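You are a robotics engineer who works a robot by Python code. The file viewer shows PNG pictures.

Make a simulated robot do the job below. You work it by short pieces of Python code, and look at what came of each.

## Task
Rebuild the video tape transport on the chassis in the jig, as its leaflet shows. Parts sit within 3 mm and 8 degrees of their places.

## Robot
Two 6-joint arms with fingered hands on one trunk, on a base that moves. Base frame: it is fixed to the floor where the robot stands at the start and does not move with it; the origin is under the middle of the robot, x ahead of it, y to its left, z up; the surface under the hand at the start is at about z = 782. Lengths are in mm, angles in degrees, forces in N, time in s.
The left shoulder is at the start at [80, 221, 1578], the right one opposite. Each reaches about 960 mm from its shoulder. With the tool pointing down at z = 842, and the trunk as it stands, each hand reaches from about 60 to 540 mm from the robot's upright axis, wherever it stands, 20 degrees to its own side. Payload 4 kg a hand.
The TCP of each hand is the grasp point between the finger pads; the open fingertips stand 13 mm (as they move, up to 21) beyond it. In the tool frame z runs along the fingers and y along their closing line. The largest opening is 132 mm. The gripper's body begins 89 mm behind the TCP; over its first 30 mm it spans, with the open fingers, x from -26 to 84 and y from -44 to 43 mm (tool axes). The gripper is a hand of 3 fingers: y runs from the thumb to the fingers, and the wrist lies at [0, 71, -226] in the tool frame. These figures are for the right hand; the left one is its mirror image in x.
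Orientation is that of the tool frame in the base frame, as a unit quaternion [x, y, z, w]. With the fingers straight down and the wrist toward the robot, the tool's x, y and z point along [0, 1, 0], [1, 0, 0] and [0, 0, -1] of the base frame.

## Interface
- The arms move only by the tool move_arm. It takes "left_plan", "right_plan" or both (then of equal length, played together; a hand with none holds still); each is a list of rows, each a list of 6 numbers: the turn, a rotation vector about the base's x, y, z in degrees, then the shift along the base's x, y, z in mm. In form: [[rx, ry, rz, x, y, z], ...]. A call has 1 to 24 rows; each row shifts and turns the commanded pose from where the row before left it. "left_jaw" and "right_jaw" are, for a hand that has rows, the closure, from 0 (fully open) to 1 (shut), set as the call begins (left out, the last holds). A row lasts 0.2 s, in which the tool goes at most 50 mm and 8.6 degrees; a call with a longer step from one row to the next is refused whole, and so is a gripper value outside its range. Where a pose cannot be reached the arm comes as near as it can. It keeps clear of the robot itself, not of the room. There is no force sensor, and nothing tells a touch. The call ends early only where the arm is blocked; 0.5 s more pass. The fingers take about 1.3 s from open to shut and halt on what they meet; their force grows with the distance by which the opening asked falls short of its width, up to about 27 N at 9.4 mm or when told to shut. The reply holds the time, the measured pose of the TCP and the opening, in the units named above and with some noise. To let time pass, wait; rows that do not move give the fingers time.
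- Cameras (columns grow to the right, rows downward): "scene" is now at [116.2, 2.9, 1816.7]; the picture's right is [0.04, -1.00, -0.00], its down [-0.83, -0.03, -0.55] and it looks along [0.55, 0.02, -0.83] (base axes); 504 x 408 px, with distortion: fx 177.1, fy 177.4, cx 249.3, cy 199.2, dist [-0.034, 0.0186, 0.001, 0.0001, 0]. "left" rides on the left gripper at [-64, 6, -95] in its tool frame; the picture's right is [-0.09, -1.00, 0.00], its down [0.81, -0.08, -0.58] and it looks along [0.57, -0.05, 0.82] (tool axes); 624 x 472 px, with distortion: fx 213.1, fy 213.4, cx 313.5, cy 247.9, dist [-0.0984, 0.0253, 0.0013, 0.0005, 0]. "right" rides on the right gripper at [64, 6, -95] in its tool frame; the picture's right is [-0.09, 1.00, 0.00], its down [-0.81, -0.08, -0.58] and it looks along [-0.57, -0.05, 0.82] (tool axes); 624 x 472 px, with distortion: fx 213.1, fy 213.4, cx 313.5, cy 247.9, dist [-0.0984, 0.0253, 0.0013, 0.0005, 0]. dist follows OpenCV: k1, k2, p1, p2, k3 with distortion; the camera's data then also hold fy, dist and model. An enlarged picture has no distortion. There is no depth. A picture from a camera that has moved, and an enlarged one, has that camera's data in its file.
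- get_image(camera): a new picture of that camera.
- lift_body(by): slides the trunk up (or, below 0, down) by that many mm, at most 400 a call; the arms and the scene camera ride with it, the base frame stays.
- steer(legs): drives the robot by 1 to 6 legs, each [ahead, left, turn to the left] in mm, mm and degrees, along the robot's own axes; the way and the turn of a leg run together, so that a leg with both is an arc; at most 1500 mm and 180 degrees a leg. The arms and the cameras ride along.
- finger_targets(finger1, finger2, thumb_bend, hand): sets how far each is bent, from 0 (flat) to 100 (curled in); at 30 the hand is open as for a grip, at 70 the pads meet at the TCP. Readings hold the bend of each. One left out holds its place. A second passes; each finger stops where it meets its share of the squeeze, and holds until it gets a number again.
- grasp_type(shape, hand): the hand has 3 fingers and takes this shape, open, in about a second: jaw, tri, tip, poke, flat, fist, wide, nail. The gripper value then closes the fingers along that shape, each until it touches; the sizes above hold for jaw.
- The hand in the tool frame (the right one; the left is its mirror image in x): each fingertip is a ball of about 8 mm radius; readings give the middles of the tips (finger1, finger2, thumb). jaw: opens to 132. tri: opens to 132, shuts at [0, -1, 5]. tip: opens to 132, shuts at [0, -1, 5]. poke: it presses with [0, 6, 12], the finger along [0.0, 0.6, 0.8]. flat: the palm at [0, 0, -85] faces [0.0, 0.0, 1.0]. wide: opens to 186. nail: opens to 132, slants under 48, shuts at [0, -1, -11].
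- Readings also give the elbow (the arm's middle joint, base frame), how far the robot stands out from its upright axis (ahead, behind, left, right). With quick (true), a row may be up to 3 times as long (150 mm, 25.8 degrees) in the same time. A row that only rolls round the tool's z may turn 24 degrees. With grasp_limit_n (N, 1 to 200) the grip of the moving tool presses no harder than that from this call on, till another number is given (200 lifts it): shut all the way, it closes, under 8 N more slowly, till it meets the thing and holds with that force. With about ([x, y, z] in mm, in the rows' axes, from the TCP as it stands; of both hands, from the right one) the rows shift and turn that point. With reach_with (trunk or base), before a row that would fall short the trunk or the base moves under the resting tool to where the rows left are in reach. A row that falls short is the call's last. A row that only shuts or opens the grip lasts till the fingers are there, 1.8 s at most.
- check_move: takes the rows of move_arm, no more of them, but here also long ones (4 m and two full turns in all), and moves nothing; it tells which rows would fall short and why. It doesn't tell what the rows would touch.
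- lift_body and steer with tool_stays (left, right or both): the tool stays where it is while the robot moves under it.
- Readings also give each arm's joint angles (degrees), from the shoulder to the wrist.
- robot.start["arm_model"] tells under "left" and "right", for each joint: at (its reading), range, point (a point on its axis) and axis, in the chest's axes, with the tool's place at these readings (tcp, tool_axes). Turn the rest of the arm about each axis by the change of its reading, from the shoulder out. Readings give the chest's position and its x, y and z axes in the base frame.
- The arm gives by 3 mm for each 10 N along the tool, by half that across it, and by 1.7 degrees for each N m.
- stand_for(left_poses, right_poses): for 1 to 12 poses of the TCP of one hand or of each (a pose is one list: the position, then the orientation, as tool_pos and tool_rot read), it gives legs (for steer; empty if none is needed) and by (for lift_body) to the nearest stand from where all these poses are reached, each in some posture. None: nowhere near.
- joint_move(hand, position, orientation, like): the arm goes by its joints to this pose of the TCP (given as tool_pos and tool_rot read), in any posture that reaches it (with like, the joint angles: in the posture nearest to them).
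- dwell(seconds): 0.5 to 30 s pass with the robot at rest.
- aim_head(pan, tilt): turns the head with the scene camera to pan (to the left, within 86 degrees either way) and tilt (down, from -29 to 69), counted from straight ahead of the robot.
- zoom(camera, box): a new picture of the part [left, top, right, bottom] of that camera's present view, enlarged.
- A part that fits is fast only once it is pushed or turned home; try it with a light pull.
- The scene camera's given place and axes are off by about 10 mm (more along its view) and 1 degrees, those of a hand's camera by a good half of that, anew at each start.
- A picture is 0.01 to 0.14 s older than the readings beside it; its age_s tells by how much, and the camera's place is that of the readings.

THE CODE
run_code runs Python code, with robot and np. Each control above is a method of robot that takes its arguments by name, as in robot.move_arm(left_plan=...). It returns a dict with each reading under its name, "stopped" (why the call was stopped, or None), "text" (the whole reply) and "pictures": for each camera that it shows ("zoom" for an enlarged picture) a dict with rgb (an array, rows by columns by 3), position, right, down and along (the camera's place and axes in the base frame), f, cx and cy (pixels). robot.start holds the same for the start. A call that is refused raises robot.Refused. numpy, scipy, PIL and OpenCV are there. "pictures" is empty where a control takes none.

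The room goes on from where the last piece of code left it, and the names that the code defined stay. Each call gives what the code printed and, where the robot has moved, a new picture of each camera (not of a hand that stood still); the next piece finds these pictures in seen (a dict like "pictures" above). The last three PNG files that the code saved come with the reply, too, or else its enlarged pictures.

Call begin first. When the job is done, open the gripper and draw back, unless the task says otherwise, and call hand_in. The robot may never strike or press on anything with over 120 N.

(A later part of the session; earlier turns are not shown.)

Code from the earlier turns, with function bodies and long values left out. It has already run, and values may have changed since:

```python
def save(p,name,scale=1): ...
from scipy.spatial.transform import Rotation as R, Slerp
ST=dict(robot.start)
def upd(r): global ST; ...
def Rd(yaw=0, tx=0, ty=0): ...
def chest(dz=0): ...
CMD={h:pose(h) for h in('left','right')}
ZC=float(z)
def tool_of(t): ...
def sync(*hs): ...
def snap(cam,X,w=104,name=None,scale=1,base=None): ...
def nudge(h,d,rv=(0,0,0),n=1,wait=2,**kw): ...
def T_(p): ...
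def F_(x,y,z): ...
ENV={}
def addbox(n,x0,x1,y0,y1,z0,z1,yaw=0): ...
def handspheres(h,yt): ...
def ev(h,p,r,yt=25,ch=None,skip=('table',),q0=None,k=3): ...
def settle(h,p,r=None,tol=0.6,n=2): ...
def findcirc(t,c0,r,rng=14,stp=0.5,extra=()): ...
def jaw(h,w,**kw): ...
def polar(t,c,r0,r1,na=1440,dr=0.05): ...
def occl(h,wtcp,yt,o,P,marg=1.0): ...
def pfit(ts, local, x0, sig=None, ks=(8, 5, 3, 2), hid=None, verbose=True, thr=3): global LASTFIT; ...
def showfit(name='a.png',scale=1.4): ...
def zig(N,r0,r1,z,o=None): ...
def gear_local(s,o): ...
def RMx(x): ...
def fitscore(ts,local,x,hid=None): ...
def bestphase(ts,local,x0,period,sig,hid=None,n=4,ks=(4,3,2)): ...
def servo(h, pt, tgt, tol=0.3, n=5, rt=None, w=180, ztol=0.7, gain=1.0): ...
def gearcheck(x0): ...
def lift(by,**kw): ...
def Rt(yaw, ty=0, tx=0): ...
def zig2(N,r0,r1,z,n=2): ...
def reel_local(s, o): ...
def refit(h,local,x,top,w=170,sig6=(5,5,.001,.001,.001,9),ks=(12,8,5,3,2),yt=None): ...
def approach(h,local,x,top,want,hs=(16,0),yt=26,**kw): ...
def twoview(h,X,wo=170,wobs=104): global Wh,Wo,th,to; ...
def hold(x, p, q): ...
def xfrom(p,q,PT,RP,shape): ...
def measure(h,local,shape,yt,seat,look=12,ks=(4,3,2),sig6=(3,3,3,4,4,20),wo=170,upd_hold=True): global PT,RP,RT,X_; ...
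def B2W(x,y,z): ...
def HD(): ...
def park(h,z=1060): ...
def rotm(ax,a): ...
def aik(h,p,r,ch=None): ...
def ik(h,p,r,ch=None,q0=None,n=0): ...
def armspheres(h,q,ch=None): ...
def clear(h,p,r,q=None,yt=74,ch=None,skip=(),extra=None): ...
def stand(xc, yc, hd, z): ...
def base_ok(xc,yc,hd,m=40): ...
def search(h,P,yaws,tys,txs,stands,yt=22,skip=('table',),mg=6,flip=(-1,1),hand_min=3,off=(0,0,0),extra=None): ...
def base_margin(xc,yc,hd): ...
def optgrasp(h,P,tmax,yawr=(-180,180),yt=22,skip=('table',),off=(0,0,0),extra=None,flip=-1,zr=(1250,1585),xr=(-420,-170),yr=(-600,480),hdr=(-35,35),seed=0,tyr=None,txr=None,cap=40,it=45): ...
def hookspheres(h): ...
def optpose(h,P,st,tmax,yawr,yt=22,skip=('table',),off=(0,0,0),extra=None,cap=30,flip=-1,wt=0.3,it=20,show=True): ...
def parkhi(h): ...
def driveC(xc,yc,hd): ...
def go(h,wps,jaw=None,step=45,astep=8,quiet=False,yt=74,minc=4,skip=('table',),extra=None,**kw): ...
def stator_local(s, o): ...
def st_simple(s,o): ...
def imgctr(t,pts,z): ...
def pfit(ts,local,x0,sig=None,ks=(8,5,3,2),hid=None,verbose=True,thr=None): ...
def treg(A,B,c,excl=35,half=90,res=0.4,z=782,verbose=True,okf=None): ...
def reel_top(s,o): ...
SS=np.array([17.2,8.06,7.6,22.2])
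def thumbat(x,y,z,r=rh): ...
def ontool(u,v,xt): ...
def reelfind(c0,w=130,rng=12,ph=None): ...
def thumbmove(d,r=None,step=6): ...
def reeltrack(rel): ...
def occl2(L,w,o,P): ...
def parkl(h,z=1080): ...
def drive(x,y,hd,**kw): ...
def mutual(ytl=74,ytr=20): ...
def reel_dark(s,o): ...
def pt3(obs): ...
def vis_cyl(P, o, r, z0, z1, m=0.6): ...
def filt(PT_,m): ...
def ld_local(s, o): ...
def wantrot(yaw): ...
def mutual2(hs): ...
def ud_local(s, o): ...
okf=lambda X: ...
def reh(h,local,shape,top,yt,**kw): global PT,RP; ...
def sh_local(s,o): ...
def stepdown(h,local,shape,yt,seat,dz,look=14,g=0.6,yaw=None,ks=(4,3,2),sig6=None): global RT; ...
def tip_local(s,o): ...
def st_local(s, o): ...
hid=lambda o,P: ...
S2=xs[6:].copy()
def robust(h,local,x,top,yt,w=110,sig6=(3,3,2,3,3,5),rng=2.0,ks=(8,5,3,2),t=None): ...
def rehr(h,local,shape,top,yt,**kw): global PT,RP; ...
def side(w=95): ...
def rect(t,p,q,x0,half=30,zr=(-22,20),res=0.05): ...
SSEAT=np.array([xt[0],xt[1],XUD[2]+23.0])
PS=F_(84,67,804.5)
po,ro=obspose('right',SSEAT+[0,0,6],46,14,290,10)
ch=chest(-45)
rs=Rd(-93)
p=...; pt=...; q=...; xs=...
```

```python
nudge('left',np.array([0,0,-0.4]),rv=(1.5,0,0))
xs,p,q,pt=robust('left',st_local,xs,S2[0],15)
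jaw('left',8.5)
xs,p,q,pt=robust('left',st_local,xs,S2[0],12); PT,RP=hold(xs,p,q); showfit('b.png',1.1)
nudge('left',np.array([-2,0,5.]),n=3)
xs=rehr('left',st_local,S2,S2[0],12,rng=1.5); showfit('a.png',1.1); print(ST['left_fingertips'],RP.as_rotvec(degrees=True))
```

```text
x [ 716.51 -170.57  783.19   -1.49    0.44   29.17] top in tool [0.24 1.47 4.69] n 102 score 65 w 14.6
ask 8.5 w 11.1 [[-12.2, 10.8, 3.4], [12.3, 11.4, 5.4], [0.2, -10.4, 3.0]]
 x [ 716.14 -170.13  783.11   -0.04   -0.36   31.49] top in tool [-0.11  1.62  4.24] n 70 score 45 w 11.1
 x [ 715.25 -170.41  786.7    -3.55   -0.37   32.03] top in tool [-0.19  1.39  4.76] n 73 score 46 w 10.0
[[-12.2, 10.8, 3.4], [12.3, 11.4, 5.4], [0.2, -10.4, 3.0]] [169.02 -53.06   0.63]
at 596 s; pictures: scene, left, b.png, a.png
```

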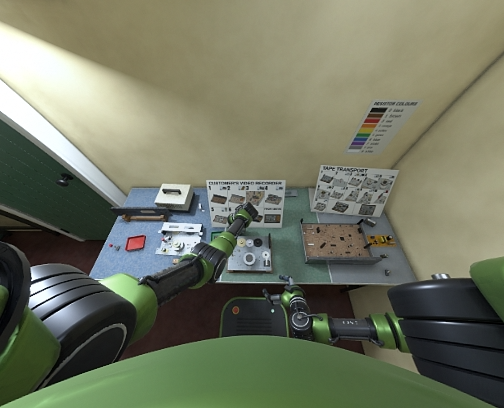

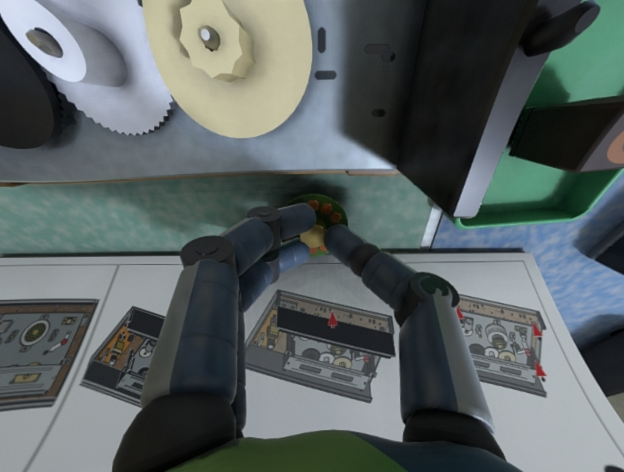

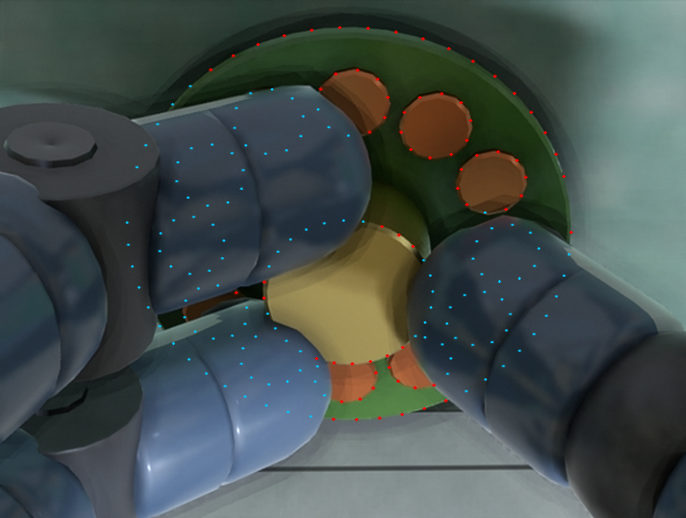

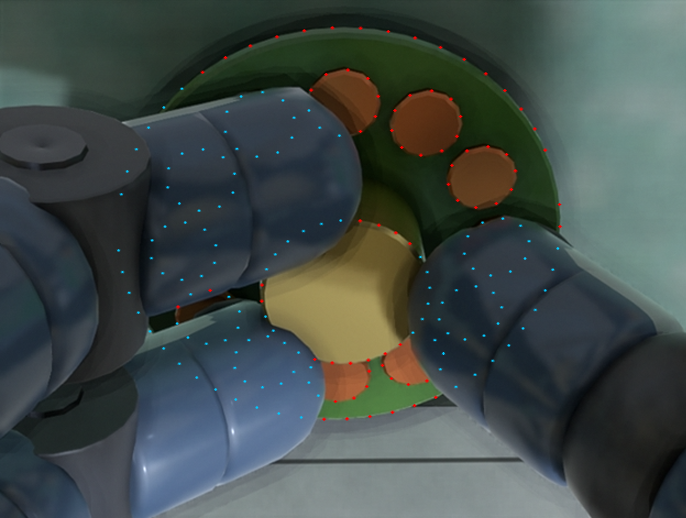

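```python
jaw('left',8.5,grasp_limit_n=4)
xs=rehr('left',st_local,S2,S2[0],12,rng=1.5)
for i in range(3):
    rows=[[0,0,0,0,12,0],[0,0,0,0,12,0],[0,0,0,0,0,0],[0,0,0,0,-24,0],[0,0,0,0,0,10],[0,0,0,0,0,-10],[0,0,0,-5,0,0],[0,0,0,5,0,0]]*3
    rows=[[r_[0],r_[1],r_[2],r_[3]+0.068*r_[4],-r_[4],r_[5]] for r_ in rows]
    upd(robot.move_arm(left_plan=rows)); xs=rehr('left',st_local,S2,S2[0],12,rng=1); print(ST['time_s'],ST['left_fingertips'])
    if ST['left_gripper_width']<7: break
showfit('a.png',1.1)
```

```text
ask 8.5 w 10.5 [[-11.6, 12.9, 4.3], [12.3, 11.4, 5.4], [0.3, -11.8, 4.0]]
 x [ 715.39 -170.75  786.35   -5.66   -0.6    32.74] top in tool [-0.15  1.09  5.16] n 70 score 50 w 10.5
 x [ 713.68 -169.39  786.56   -4.41   -1.57   31.19] top in tool [-0.18  1.5   5.74] n 76 score 52 w 9.7
602.2 [[-12.0, 12.1, 5.0], [12.5, 12.3, 5.2], [0.3, -11.8, 4.0]]
 x [ 716.97 -168.3   783.28   -4.43   -2.01   31.68] top in tool [ 0.26 -0.15  8.25] n 15 score 10 w 9.9
607.6 [[-11.5, 13.5, 5.6], [11.4, 12.2, 5.4], [0.3, -13.6, 3.6]]
 x [ 715.03 -166.27  783.36    0.24   -0.13   31.32] top in tool [-0.32 -0.61  7.09] n 19 score 7 w 10.0
612.9 [[-11.5, 13.5, 5.6], [11.4, 12.2, 5.4], [0.3, -13.6, 3.6]]
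at 613 s; pictures: scene, a.png
```

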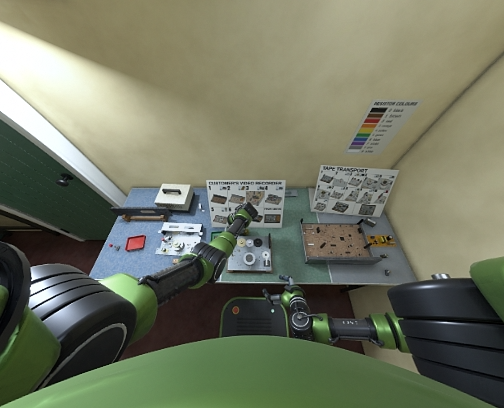

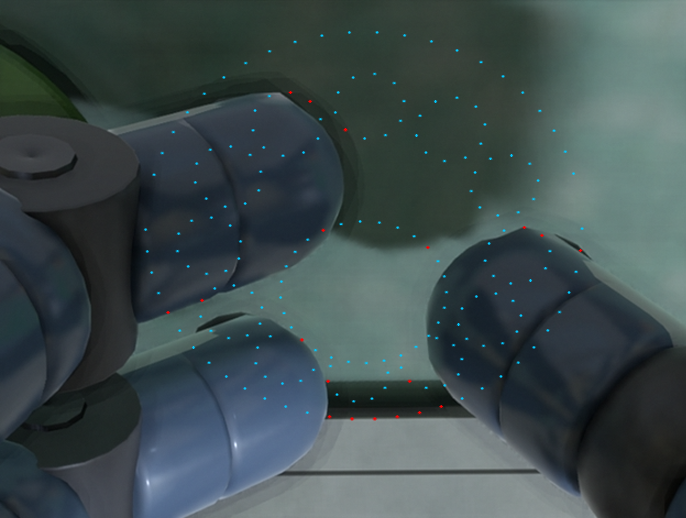

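```python
nudge('left',np.array([0,0,45.]),n=4)
jaw('left',50)
t=snap('left',F_(80,25,790),200); save(t,'a.png',1.3)
```

```text
ask 50 w 50.4 [[-11.8, 32.2, 4.4], [11.8, 33.3, 5.3], [-0.1, -34.0, 4.0]]
at 615 s; pictures: scene, left, a.png
```

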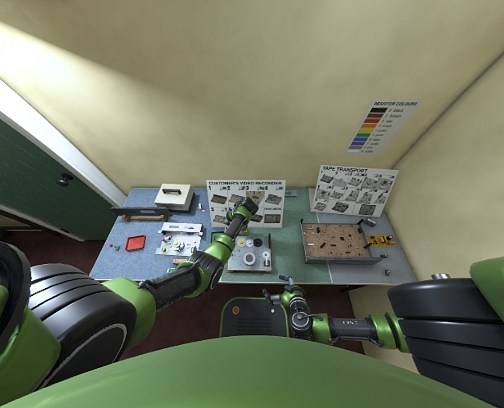

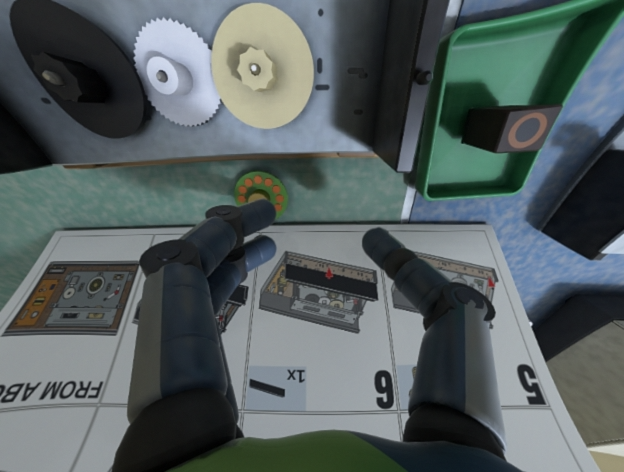

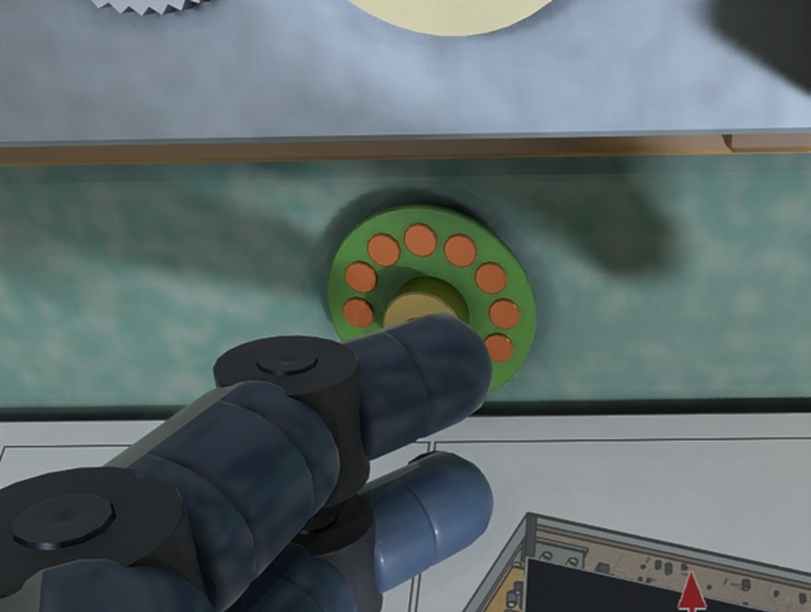

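```python
_handspheres=handspheres
def handspheres(h,yt):
    if not isinstance(yt,tuple): return _handspheres(h,yt)
    y=yt[1]; L=[]
    def chain(pts,rs,n=3):
        for a,b,ra,rb in zip(pts[:-1],pts[1:],rs[:-1],rs[1:]):
            for s in np.linspace(0,1,n+1): L.append(np.r_[np.array(a)+(np.array(b)-a)*s,ra+(rb-ra)*s])
    for x in(12,-12): chain([[x,y,-11],[x,y+22,-18],[x,y*0.6+44,-48],[x,29,-88]],[8.7,9.5,11,11])
    chain([[0,-y-1,-11.3],[0,-y-17,-24],[0,-y*0.6-54,-45],[0,-33,-85]],[9.2,10.5,12,13])
    L=np.array(L)
    if h=='left': L[:,0]*=-1
    return np.vstack([L,_handspheres(h,20)[36:]])
sync('left'); go('left',[(F_(80,22,842),Rd(-90))],yt=34,skip=('table','stator'))
upd(robot.grasp_type(shape='nail',hand='left')); jaw('left',24,grasp_limit_n=5)
t=snap('left',F_(80,22,790),150); pc,qc=tool_of(t); hid=lambda o,P:occl('left',(pc,qc),('n',20),o,P,0.0); best=None
for dx in range(-8,9,4):
    for dy in range(-12,13,4):
        x=pfit([t],st_simple,np.r_[F_(80+dx,22+dy,782.3),0,0,0,SS],[5,5,.001,.001,.001,.001]+[.001]*4,(12,8,4,2),hid,False); s_=fitscore([t],st_simple,x,hid)
        if best is None or s_>best[0]: best=(s_,x)
x=bestphase([t],st_local,np.r_[best[1][:6],S2],30,[2,2,1,.001,.001,20]+[.001]*8,hid,n=4,ks=(6,4,3,2))
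xs,p,q,pt=robust('left',st_local,x,S2[0],('n',20),t=t,rng=1); showfit('a.png',1.2); print(T_(xs[:3]))
print(ev('left',xs[:3]+[0,0,6],Rd(-90),('n',16),skip=('table','stator')))
```

```text
left at [ 717.73 -216.3   842.09] err [-0.13 -0.39  0.09] [ 0.17  0.12 -0.16] w 50.7 q [-28, 25, 0, 48, -36, -91, -60] t 616.0
   clearance (20.8, 'jig', 'finger')
ask 24 w 26.1 [[-12.3, 21.6, -10.7], [12.3, 20.4, -11.0], [0.1, -22.5, -11.8]]
 x [ 715.78 -211.48  781.11    0.53   -0.24    2.24] top in tool [-1.9  -4.75 44.15] n 198 score 104 w 26.1
[ 78.23  26.56 781.11]
None
at 619 s; pictures: scene, left, a.png
```

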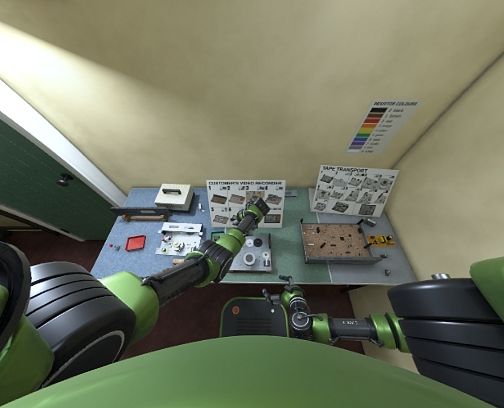

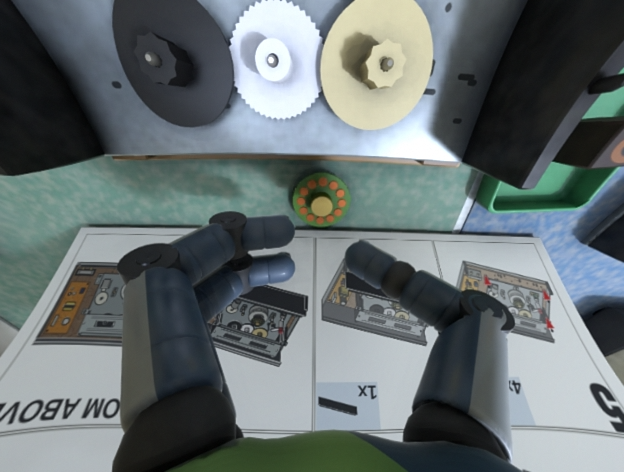

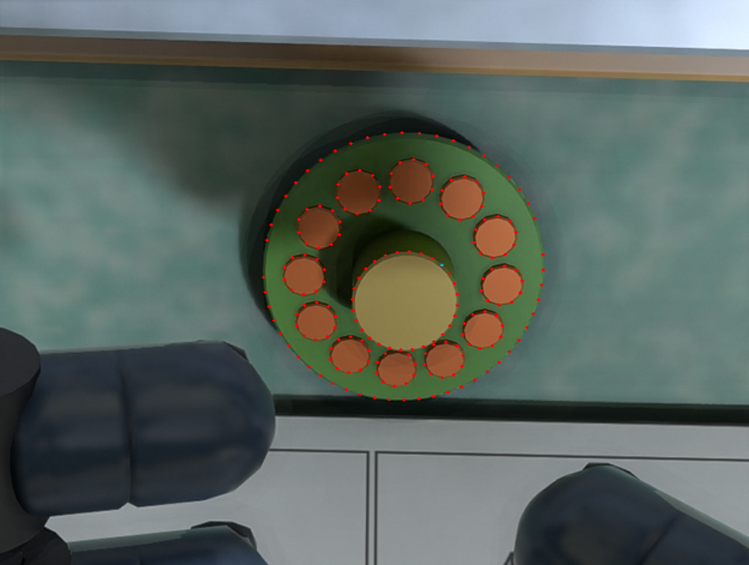

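```python
for dz in(-20,-30):
  ch=chest(dz)
  for yaw in(-92,-97):
    print(dz,yaw,ev('left',xs[:3]+[0,0,6],Rd(yaw),('n',16),ch,skip=('table','stator')),ev('left',SSEAT+[0,0,16],Rd(yaw),12,ch,skip=('table','shaft','uhub')),ev('left',F_(0,20,880),Rd(yaw),12,ch)[0],ev('right',po,ro,50,ch)[0])
```

```text
-20 -92 ([-28, 31, 0, 30, -37, -81, -56], [(6.8, 'jig', 'finger'), (13.8, 's1board', 'finger'), (14.0, 's1base', 'finger')]) ([-43, 0, 0, 90, -34, -113, -60], [(12.0, 'udrum', 'finger'), (25.0, 'ldrum', 'finger'), (41.2, 'ears', 'finger')]) [-33, 10, 0, 79, -37, -106, -68] [-85, -46, 0, 118, -52, -80, -18]
-20 -97 ([-28, 29, 0, 34, -39, -80, -60], [(3.3, 'jig', 'finger'), (15.2, 's1base', 'finger'), (15.2, 's1board', 'finger')]) ([-44, -1, 0, 91, -35, -111, -64], [(12.0, 'udrum', 'finger'), (25.0, 'ldrum', 'finger'), (41.2, 'ears', 'finger')]) [-33, 9, 0, 80, -38, -104, -72] [-85, -46, 0, 118, -52, -80, -18]
-30 -92 ([-28, 29, 0, 36, -37, -84, -58], [(6.8, 'jig', 'finger'), (13.8, 's1board', 'finger'), (14.0, 's1base', 'finger')]) ([-43, 0, 0, 92, -34, -115, -61], [(12.0, 'udrum', 'finger'), (25.0, 'ldrum', 'finger'), (41.2, 'ears', 'finger')]) [-33, 10, 0, 81, -37, -108, -69] [-85, -46, 0, 120, -51, -80, -19]
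-30 -97 ([-28, 27, 0, 39, -38, -82, -62], [(3.3, 'jig', 'finger'), (15.2, 's1base', 'finger'), (15.2, 's1board', 'finger')]) ([-44, -1, 0, 93, -36, -112, -65], [(12.0, 'udrum', 'finger'), (25.0, 'ldrum', 'finger'), (41.2, 'ears', 'finger')]) [-33, 9, 0, 82, -38, -105, -73] [-85, -46, 0, 120, -51, -80, -19]
at 619 s; pictures: none, as the robot has not moved
```

```python
lift(-24,tool_stays='both')
rs=Rd(-88); NY=('n',17)
jaw('left',17)
go('left',[(xs[:3]+[0,0,17+10],rs)],yt=NY,skip=('table','stator'))
xs,p,q,pt=robust('left',st_local,xs,S2[0],NY,rng=2.5,w=120)
for want in (-1,-7):
    d=pt-q.apply([0,1.8,want])-p; print('d',d); nudge('left',d,n=2)
    xs,p,q,pt=robust('left',st_local,xs,S2[0],NY,w=130)
showfit('a.png',1.2); print((rs*q.inv()).as_rotvec(degrees=True),ST['left_fingertips'])
```

```text
chest [191.3, -304.8, 1509.6] L [ 717.47 -216.57  842.47] R [ 421.76 -370.55  910.72]
ask 17 w 17.1 [[-12.4, 17.2, -10.6], [12.3, 15.8, -11.5], [-0.6, -17.3, -12.4]]
left at [ 715.13 -212.88  808.42] err [-0.64 -1.4   0.32] [ 0.15 -0.27 -0.23] w 17.0 q [-28, 26, 0, 45, -36, -90, -58] t 621.7
   clearance (12.3, 'jig', 'finger')
 x [ 714.31 -212.44  781.66   -0.07   -0.18    2.54] top in tool [-0.91 -0.47  9.65] n 151 score 111 w 17.0
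d [ -0.93   2.27 -10.64]
 x [ 714.43 -211.67  783.18   -0.21   -0.12    2.61] top in tool [ 1.62  2.79 -1.59] n 127 score 91 w 17.0
d [ 1.68 -0.92 -5.4 ]
 x [ 714.78 -212.27  782.1    -0.13   -0.24    2.7 ] top in tool [-1.2   1.36 -7.13] n 130 score 92 w 17.0
[-0.14  0.33  0.07] [[-12.4, 17.2, -10.6], [12.3, 15.8, -11.5], [-0.6, -17.3, -12.4]]
at 624 s; pictures: scene, left, a.png
```

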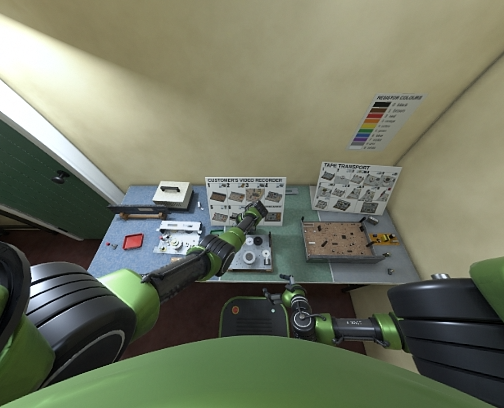

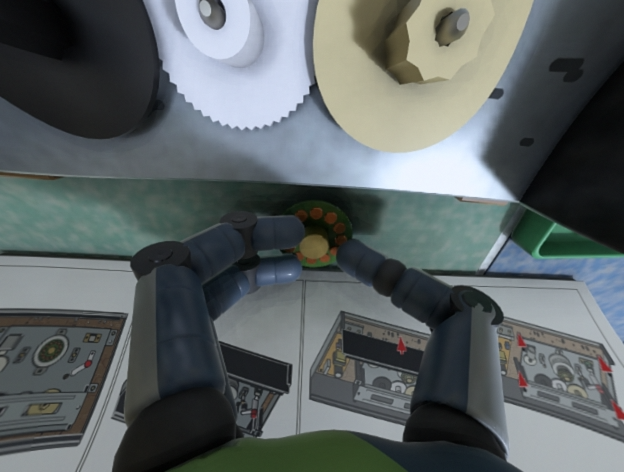

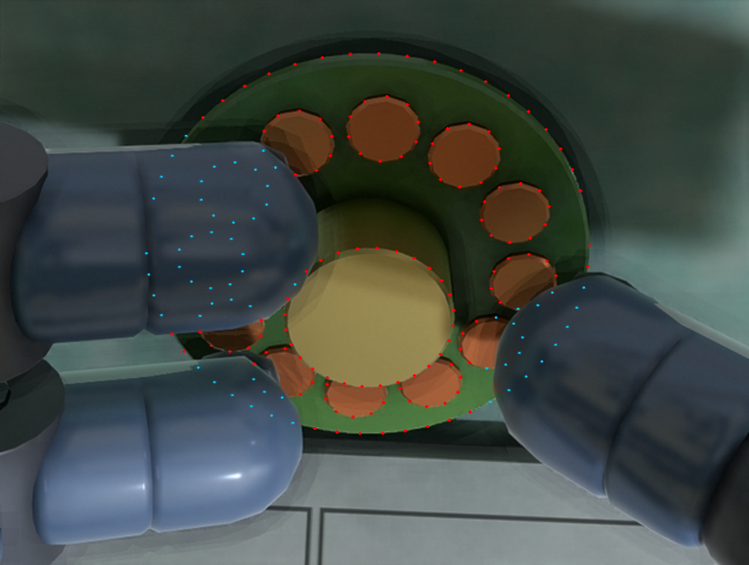

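```python
jaw('left',13.5); NY=('n',15)
for want in (-9.5,-11,-12):
    d=pt-q.apply([0,1.8,want])-p; d[:2]*=0.55; d[2]=max(d[2],-2.5); print('d',d); nudge('left',d)
    xs,p,q,pt=robust('left',st_local,xs,S2[0],NY,w=130); print(ST['left_fingertips'])
showfit('a.png',1.2)
```

```text
ask 13.5 w 13.0 [[-11.6, 15.6, -11.5], [12.0, 13.7, -11.1], [1.1, -15.1, -12.1]]
d [-0.66  0.22 -2.37]
 x [ 715.07 -212.21  782.13   -0.08   -0.18    2.55] top in tool [-1.25  1.3  -9.88] n 106 score 81 w 12.9
[[-11.6, 15.6, -11.5], [11.3, 13.6, -9.9], [1.1, -15.1, -12.1]]
d [-0.69  0.26 -1.12]
 x [ 714.37 -210.81  780.78    0.1    -0.09    2.65] top in tool [ -0.36   1.6  -11.17] n 103 score 74 w 12.9
[[-11.6, 15.6, -11.5], [11.3, 13.6, -9.9], [1.1, -15.1, -12.1]]
d [-0.2   0.11 -0.83]
 x [ 714.33 -210.85  780.82   -0.03   -0.12    2.58] top in tool [ -0.52   1.38 -11.39] n 100 score 73 w 12.9
[[-11.6, 15.6, -11.5], [11.3, 13.6, -9.9], [1.1, -15.1, -12.1]]
at 627 s; pictures: scene, left, a.png
```

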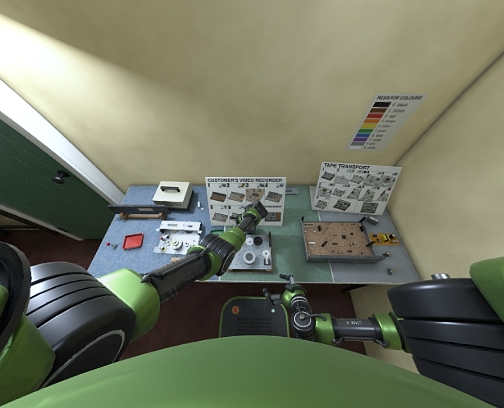

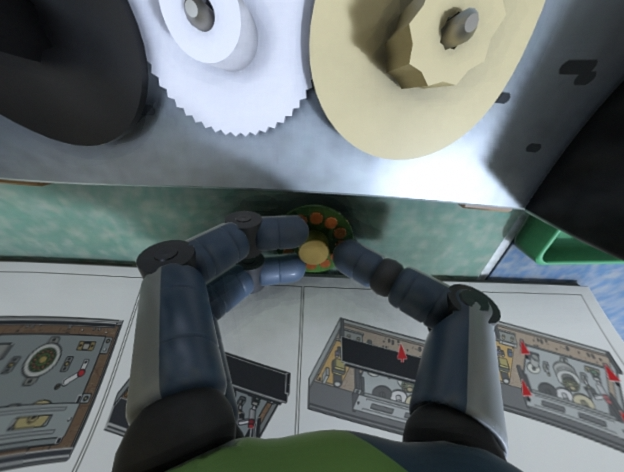

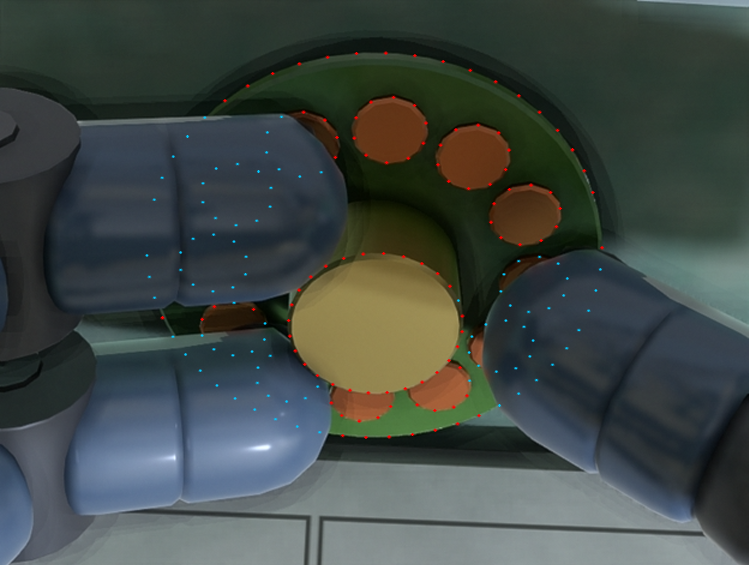

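```python
for i in range(2):
    nudge('left',np.array([0,0,-0.8]))
    xs,p,q,pt=robust('left',st_local,xs,S2[0],NY,w=130); print(ST['left_fingertips'])
    if np.abs(xs[3:5]).max()>0.8: break
showfit('a.png',1.2)
```

```text
x [ 715.46 -210.97  781.95   -1.79   -0.26    2.81] top in tool [ -0.44   1.03 -12.04] n 99 score 70 w 13.0
[[-11.6, 15.6, -11.5], [11.3, 13.6, -9.9], [1.1, -15.1, -12.1]]
at 627 s; pictures: scene, a.png
```

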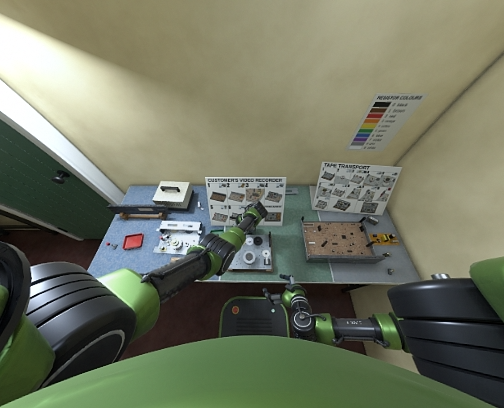

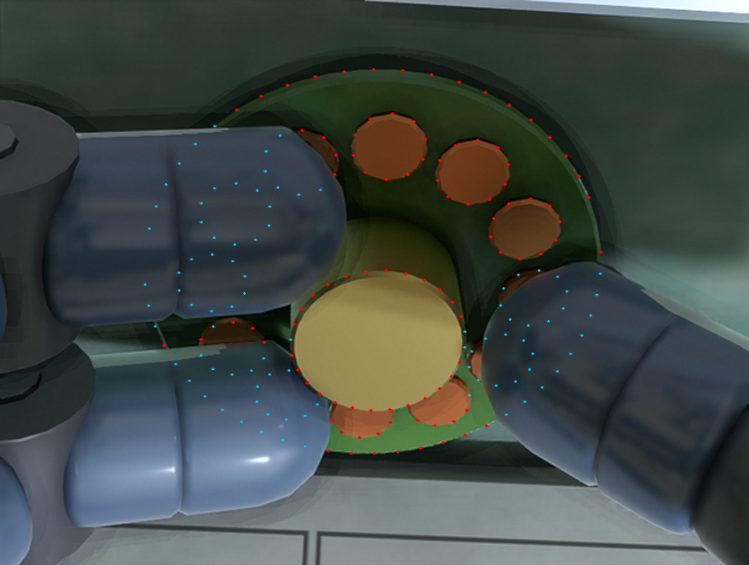

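```python
nudge('left',np.array([0,0,-0.3]))
jaw('left',4,grasp_limit_n=6); NY=('n',11.5)
xs,p,q,pt=robust('left',st_local,xs,S2[0],NY,w=130); PT,RP=hold(xs,p,q); showfit('b.png',1.1)
nudge('left',np.array([0,0,4.]),n=3)
xs=rehr('left',st_local,S2,S2[0],NY,rng=1.5,w=130)
upd(robot.dwell(seconds=3))
xs=rehr('left',st_local,S2,S2[0],NY,rng=1.5,w=130); showfit('a.png',1.1); print(ST['left_fingertips'])
```

```text
ask 4 w 11.0 [[-11.9, 11.1, -11.6], [11.8, 13.2, -10.8], [0.0, -13.5, -13.2]]
 x [ 714.91 -210.59  782.94   -1.     -0.02    3.73] top in tool [  0.05   0.42 -13.09] n 72 score 52 w 11.0
 x [ 715.83 -210.41  785.51   -0.97    0.54    3.7 ] top in tool [  0.04   0.47 -12.75] n 71 score 49 w 9.2
 x [ 715.98 -210.32  784.99   -1.69    0.2     3.22] top in tool [  0.09   0.14 -12.32] n 68 score 47 w 8.7
[[-12.1, 10.8, -11.4], [11.8, 13.2, -10.8], [0.0, -13.5, -13.2]]
at 633 s; pictures: scene, left, b.png, a.png
```

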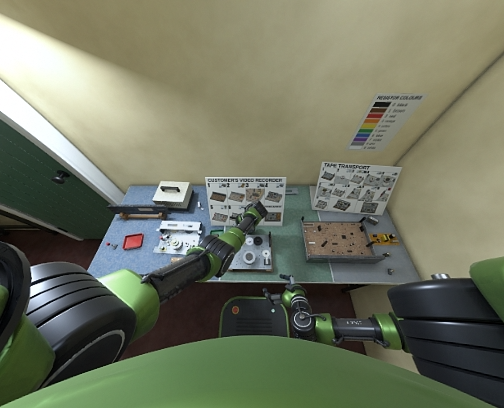

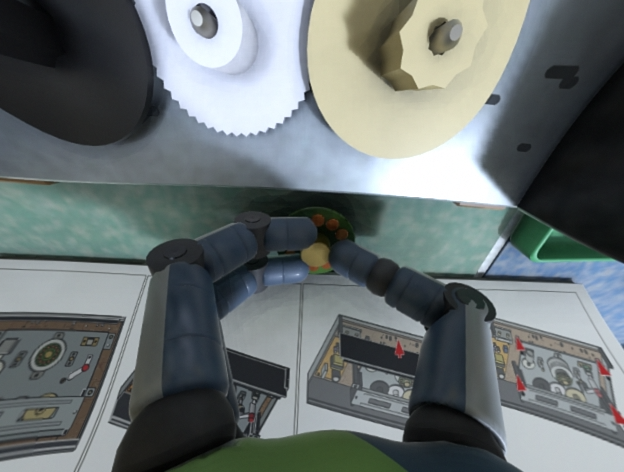

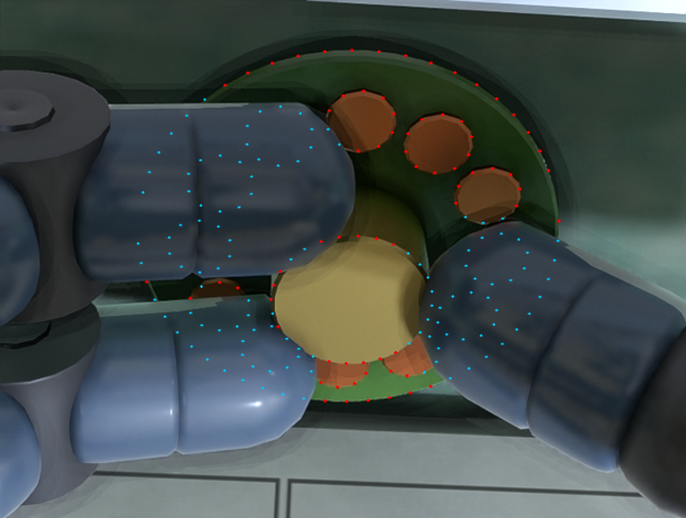

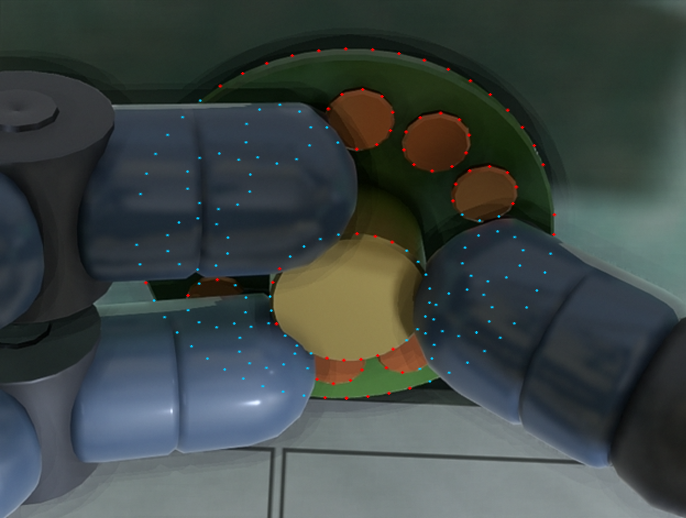

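```python
for i in range(3):
    rows=[[0,0,0,0,0,8],[0,0,0,0,0,-8],[0,0,0,0,0,0]]*8
    upd(robot.move_arm(left_plan=rows)); xs=rehr('left',st_local,S2,S2[0],NY,rng=1,w=130); print(ST['time_s'],ST['left_fingertips'])
    if ST['left_gripper_width']<6.5: break
showfit('a.png',1.1)
```

```text
x [ 714.12 -211.4   784.71   -3.64    1.54    3.13] top in tool [  0.33  -0.25 -12.18] n 73 score 50 w 8.6
638.5 [[-11.8, 10.2, -12.2], [12.4, 12.4, -12.0], [-0.5, -14.3, -11.8]]
 x [ 714.41 -211.    784.52   -0.2     0.12    2.72] top in tool [  0.16   0.38 -11.92] n 70 score 52 w 8.3
643.6 [[-11.8, 10.2, -12.2], [12.0, 12.7, -10.9], [0.2, -12.8, -11.9]]
 x [ 714.74 -211.16  784.2    -0.25    0.24    2.78] top in tool [  0.12   0.39 -11.99] n 69 score 50 w 8.3
648.8 [[-11.8, 10.2, -12.2], [12.0, 12.7, -10.9], [0.2, -12.8, -11.9]]
at 649 s; pictures: scene, a.png
```

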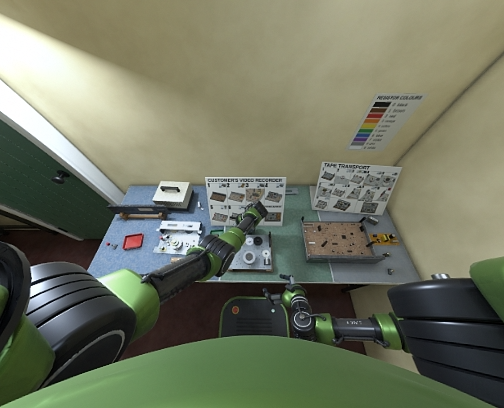

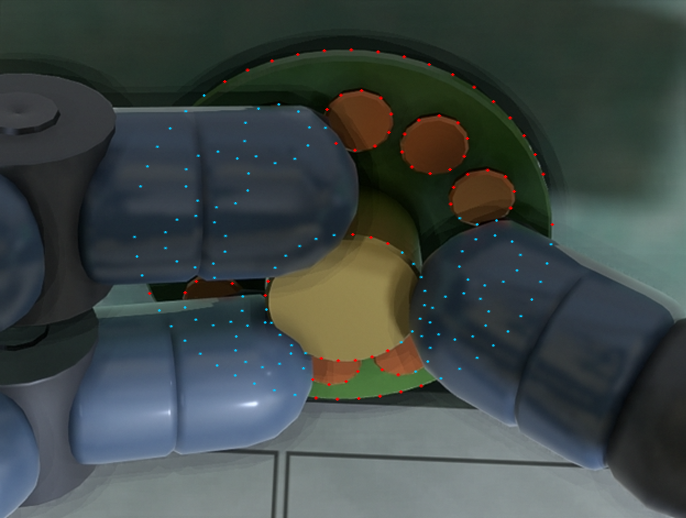

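```python
ENV.pop('stator',None); sync('left'); p,q=CMD['left']
ex=np.array([[16*np.cos(a),16*np.sin(a),-2,7.2] for a in np.linspace(0,2*np.pi,9)[:-1]])
def okhold(): 
    global xs
    xs=rehr('left',st_local,S2,S2[0],NY,rng=1,w=130); top=PT[2]-S2[0]
    if LASTFIT[0][2].sum()<45 or top>-11.0: raise RuntimeError('hold changed')
go('left',[([p[0],p[1],852],None)],yt=NY,step=8,extra=ex,minc=0); okhold()
rs2=Rd(-99)
go('left',[(F_(60,15,872),Rd(-91)),(F_(0,5,882),Rd(-95))],yt=NY,step=10,astep=1.5,extra=ex,minc=2); okhold()
pt=SSEAT+[0,0,17]-rs2.apply(PT)
go('left',[(pt,rs2)],yt=NY,step=10,astep=1.5,extra=ex,minc=2); okhold()
x=measure('left',st_local,S2,NY,SSEAT,look=5,ks=(6,4,3,2),sig6=(3,3,3,4,4,5),wo=130); showfit('a.png',1.3)
```

```text
left at [ 714.37 -209.72  852.01] err [-0.39  0.95  0.01] [-0.05 -0.   -0.06] w 8.3 q [-28, 21, 0, 59, -36, -98, -64] t 650.8
   clearance (9.1, 'jig', 'load')
 x [ 714.38 -210.14  846.78   -0.01    0.43    2.7 ] top in tool [  0.21   0.4  -11.88] n 67 score 45 w 8.3
left at [ 638.87 -237.87  884.33] err [-0.34  0.47  2.33] [-0.03  0.07  0.34] w 8.3 q [-35, 10, 0, 81, -37, -107, -69] t 653.3
   clearance (34.7, 'hubL', 'load')
 x [ 638.79 -238.34  879.1    -0.25    0.94   -3.77] top in tool [  0.22   0.38 -11.88] n 69 score 43 w 8.3
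left at [ 544.23 -247.38  882.23] err [-1.32  2.09  1.17] [-0.31  0.08  0.2 ] w 8.3 q [-45, -2, 0, 95, -36, -112, -66] t 655.8
   clearance (10.5, 'shaft', 'load')
 x [ 544.   -248.14  877.04   -2.76    1.53   -7.81] top in tool [  0.21  -0.03 -11.9 ] n 68 score 40 w 8.3
marks 9 13
part-seat [-0.99  0.3  17.93] tilt [-2.08  1.54] yaw -7.7 slip [-0.04  0.12  0.07] n [66, 67] score 69 w 8.3
at 656 s; pictures: scene, left, a.png
```

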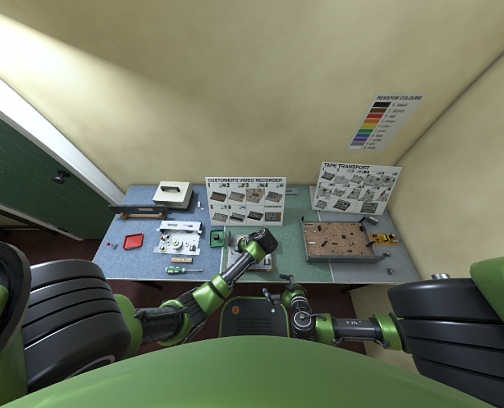

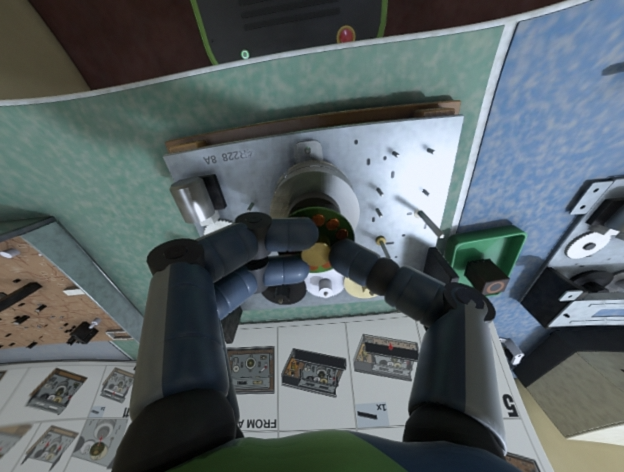

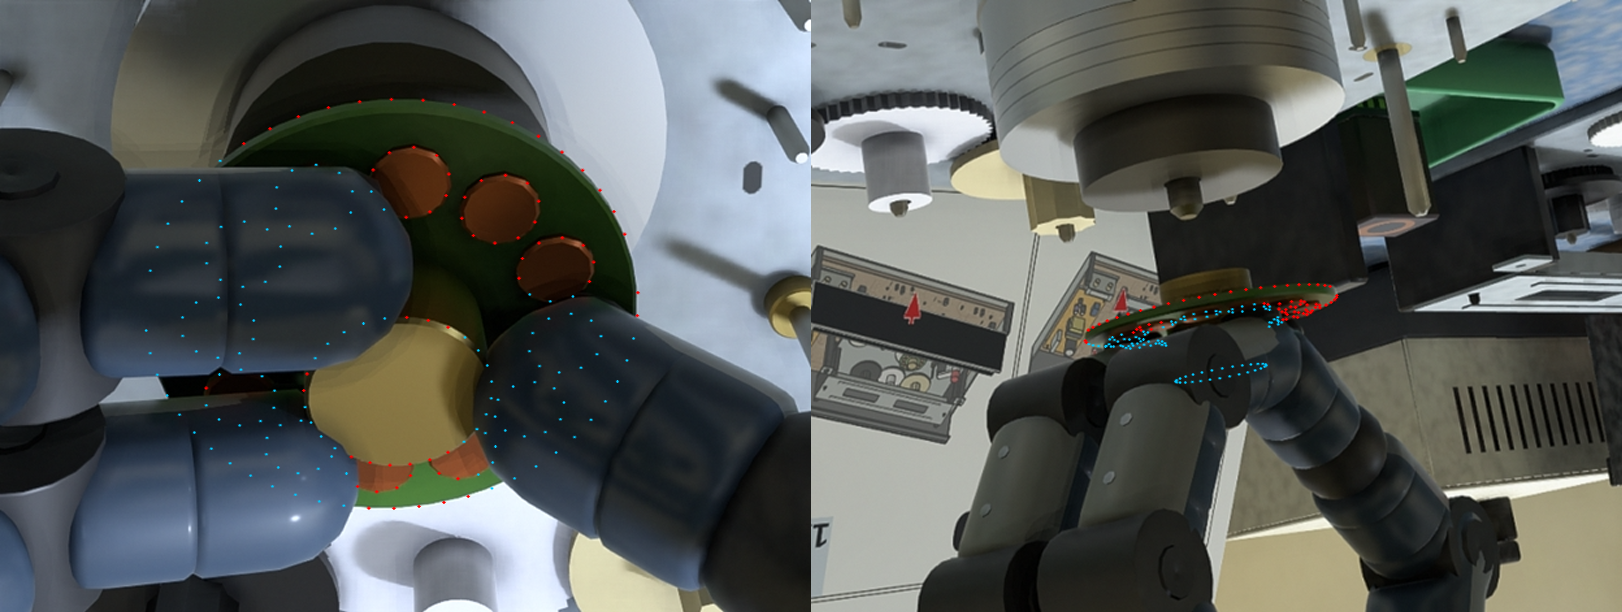

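```python
p,q=Wh['wtcp']; RT=R.from_rotvec([0.8,-1.2,0],degrees=True)*q
W_=servo('left',PT,SSEAT+[0,0,9.8],rt=RT,tol=0.5,ztol=1,gain=0.6,n=3)
x=measure('left',st_local,S2,NY,SSEAT,look=5,ks=(6,4,3,2),sig6=(3,3,3,4,4,5),wo=130); showfit('a.png',1.3); print(ST['left_joint angles'])
```

```text
servo err [ 0.98 -0.27 -8.13] rot [ 0.78 -1.21 -0.  ] marks 9
 servo err [-0.12  0.64  0.4 ] rot [-0.05 -0.27 -0.03] marks 9
 servo err [ 0.24 -0.55  0.36] rot [-0.05  0.26 -0.01] marks 9
 servo err [-0.55  0.21 -0.13] rot [-0.1  -0.27  0.  ] marks 9
marks 9 12
part-seat [ 0.64 -0.25  9.87] tilt [-1.17  0.32] yaw -7.8 slip [ 0.09 -0.02 -0.05] n [66, 57] score 66 w 8.2
[-45.3, -1.8, 0.0, 92.9, -36.5, -110.7, -64.5]
at 658 s; pictures: scene, left, a.png
```

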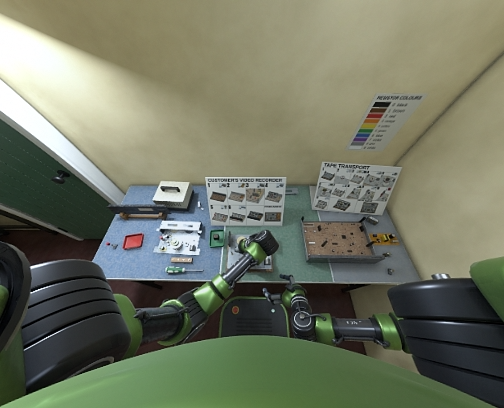

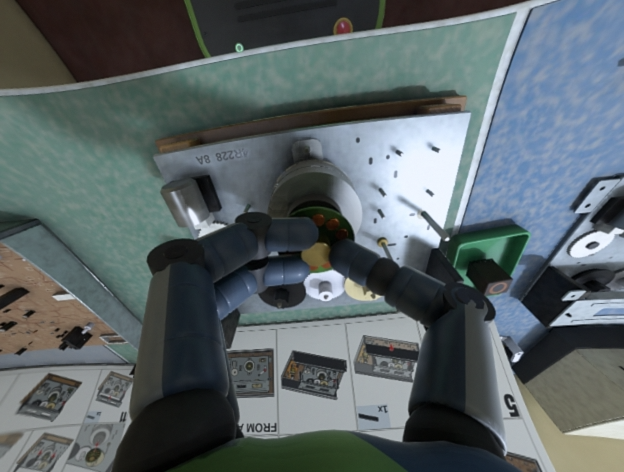

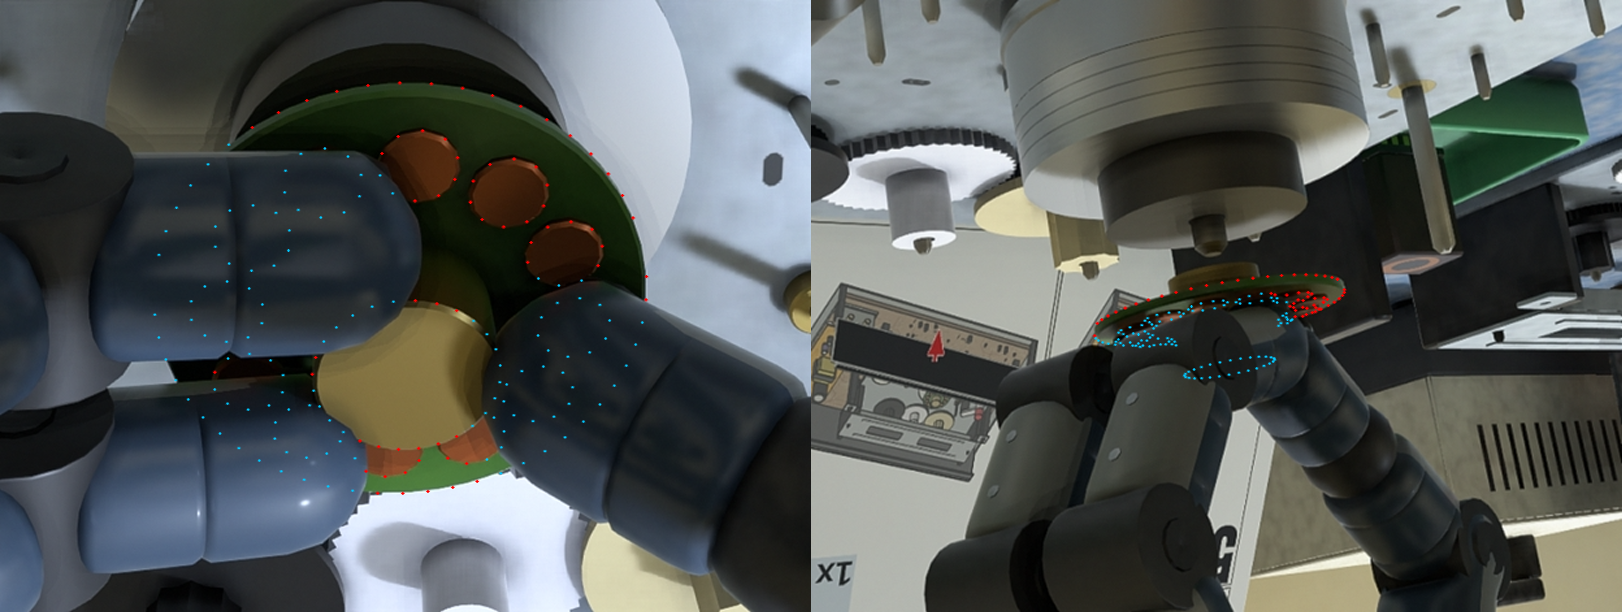

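```python
for dz in (5,3.5):
    z0=X_[2]; x=stepdown('left',st_local,S2,NY,SSEAT,dz,look=5,sig6=(3,3,3,4,4,5),ks=(6,4,3,2))
    if z0-x[2]<dz-1.8 or np.abs(x[3:5]).max()>4: print('check'); break
showfit('a.png',1.3)
```

```text
marks 10 12
part-seat [ 0.06 -0.08  4.23] tilt [-1.53 -0.52] yaw -8.3 slip [ 0.07 -0.19  0.06] n [68, 52] score 63 w 8.0
marks 10 12
part-seat [-0.5   0.3   0.61] tilt [ 0.58 -0.54] yaw -8.1 slip [ 0.    0.19 -0.29] n [67, 58] score 72 w 7.9
at 660 s; pictures: scene, left, a.png
```

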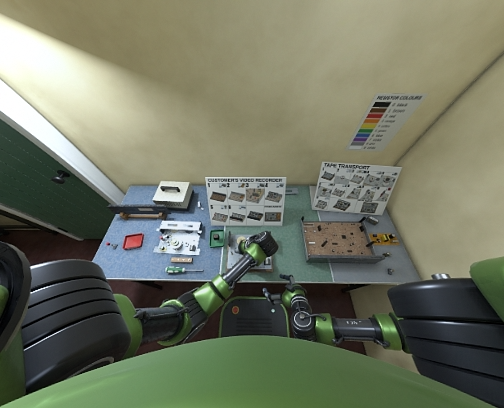

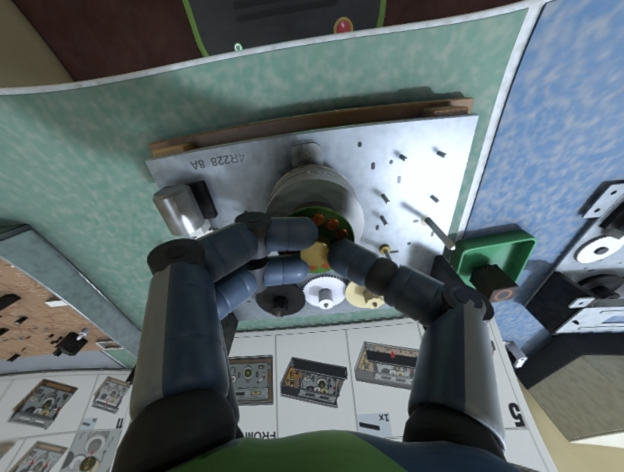

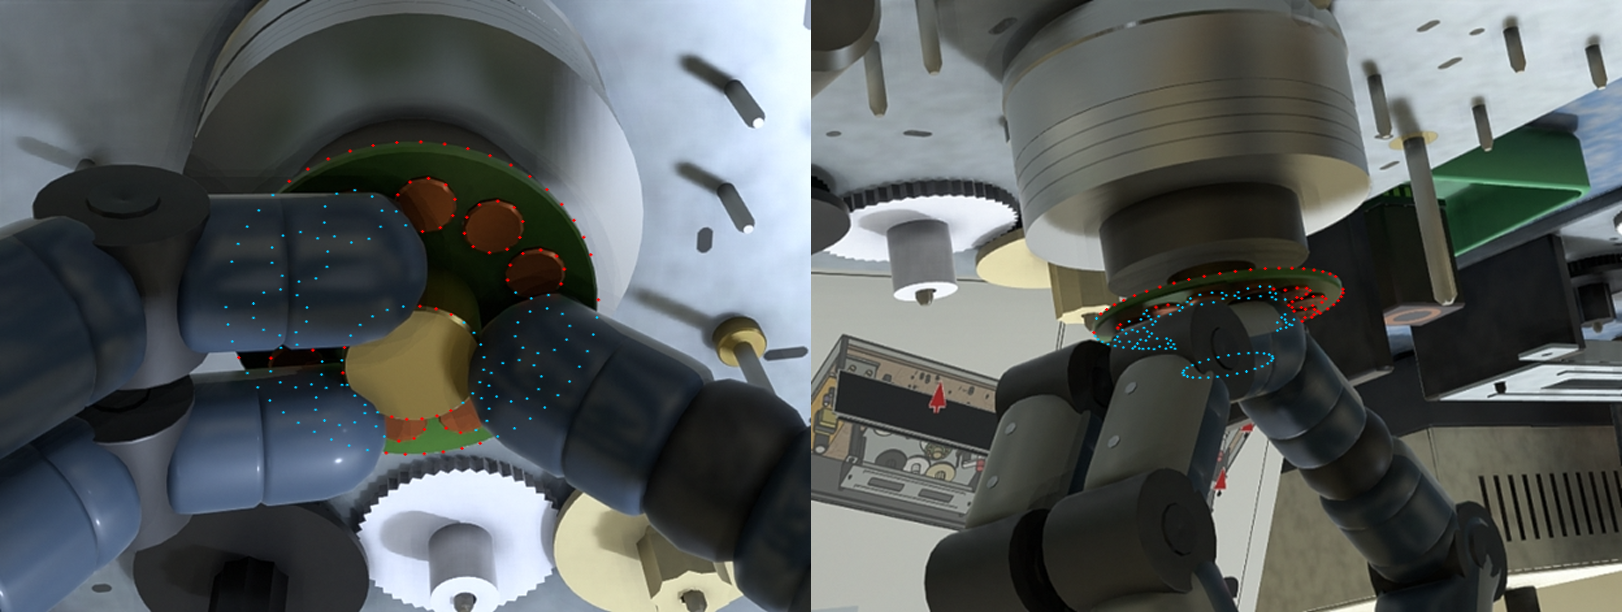

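```python
x=stepdown('left',st_local,S2,NY,SSEAT,1.5,look=5,sig6=(3,3,3,4,4,5),ks=(6,4,3,2))
x=stepdown('left',st_local,S2,NY,SSEAT,1.5,look=5,g=0,sig6=(3,3,3,4,4,5),ks=(6,4,3,2))
nudge('left',np.array([0,0,2.2]))
jaw('left',16)
nudge('left',np.array([0,0,12.]),n=2); jaw('left',40)
nudge('left',np.array([0,0,14.]),rv=(0,0,-6),n=2)
p,q=twoview('left',SSEAT+[0,0,8],130,90)
x=pfit([th,to],st_local,X_,[3,3,3,4,4,10]+[.001]*8,(6,4,3,2),lambda o,P:occl('left',Wh['wtcp'],('n',28),o,P,0),False); print(x[:3]-SSEAT,x[3:6]); XST=x.copy(); showfit('a.png',1.3)
addbox('stator',-94.5-22.5,-94.5+22.5,-22.5,22.5,ZC+43,ZC+52); addbox('sthub',-94.5-8.2,-94.5+8.2,-8.2,8.2,ZC+43,ZC+60.5)
```

```text
marks 10 12
part-seat [-0.04 -0.05  0.54] tilt [ 0.63 -0.16] yaw -8.2 slip [-0.09  0.03  0.24] n [68, 56] score 70 w 8.3
marks 10 12
part-seat [-0.03  0.07  0.62] tilt [ 0.66 -0.18] yaw -8.1 slip [0.   0.17 0.52] n [69, 52] score 71 w 9.0
ask 16 w 16.4 [[-12.2, 13.4, -11.9], [11.8, 16.6, -10.9], [0.1, -15.4, -13.6]]
ask 40 w 40.2 [[-11.8, 28.0, -10.7], [11.9, 27.8, -11.0], [0.4, -28.3, -12.1]]
marks 11 13
[-0.22 -0.01  0.85] [-0.04  0.17 -8.13]
at 666 s; pictures: scene, left, a.png
```

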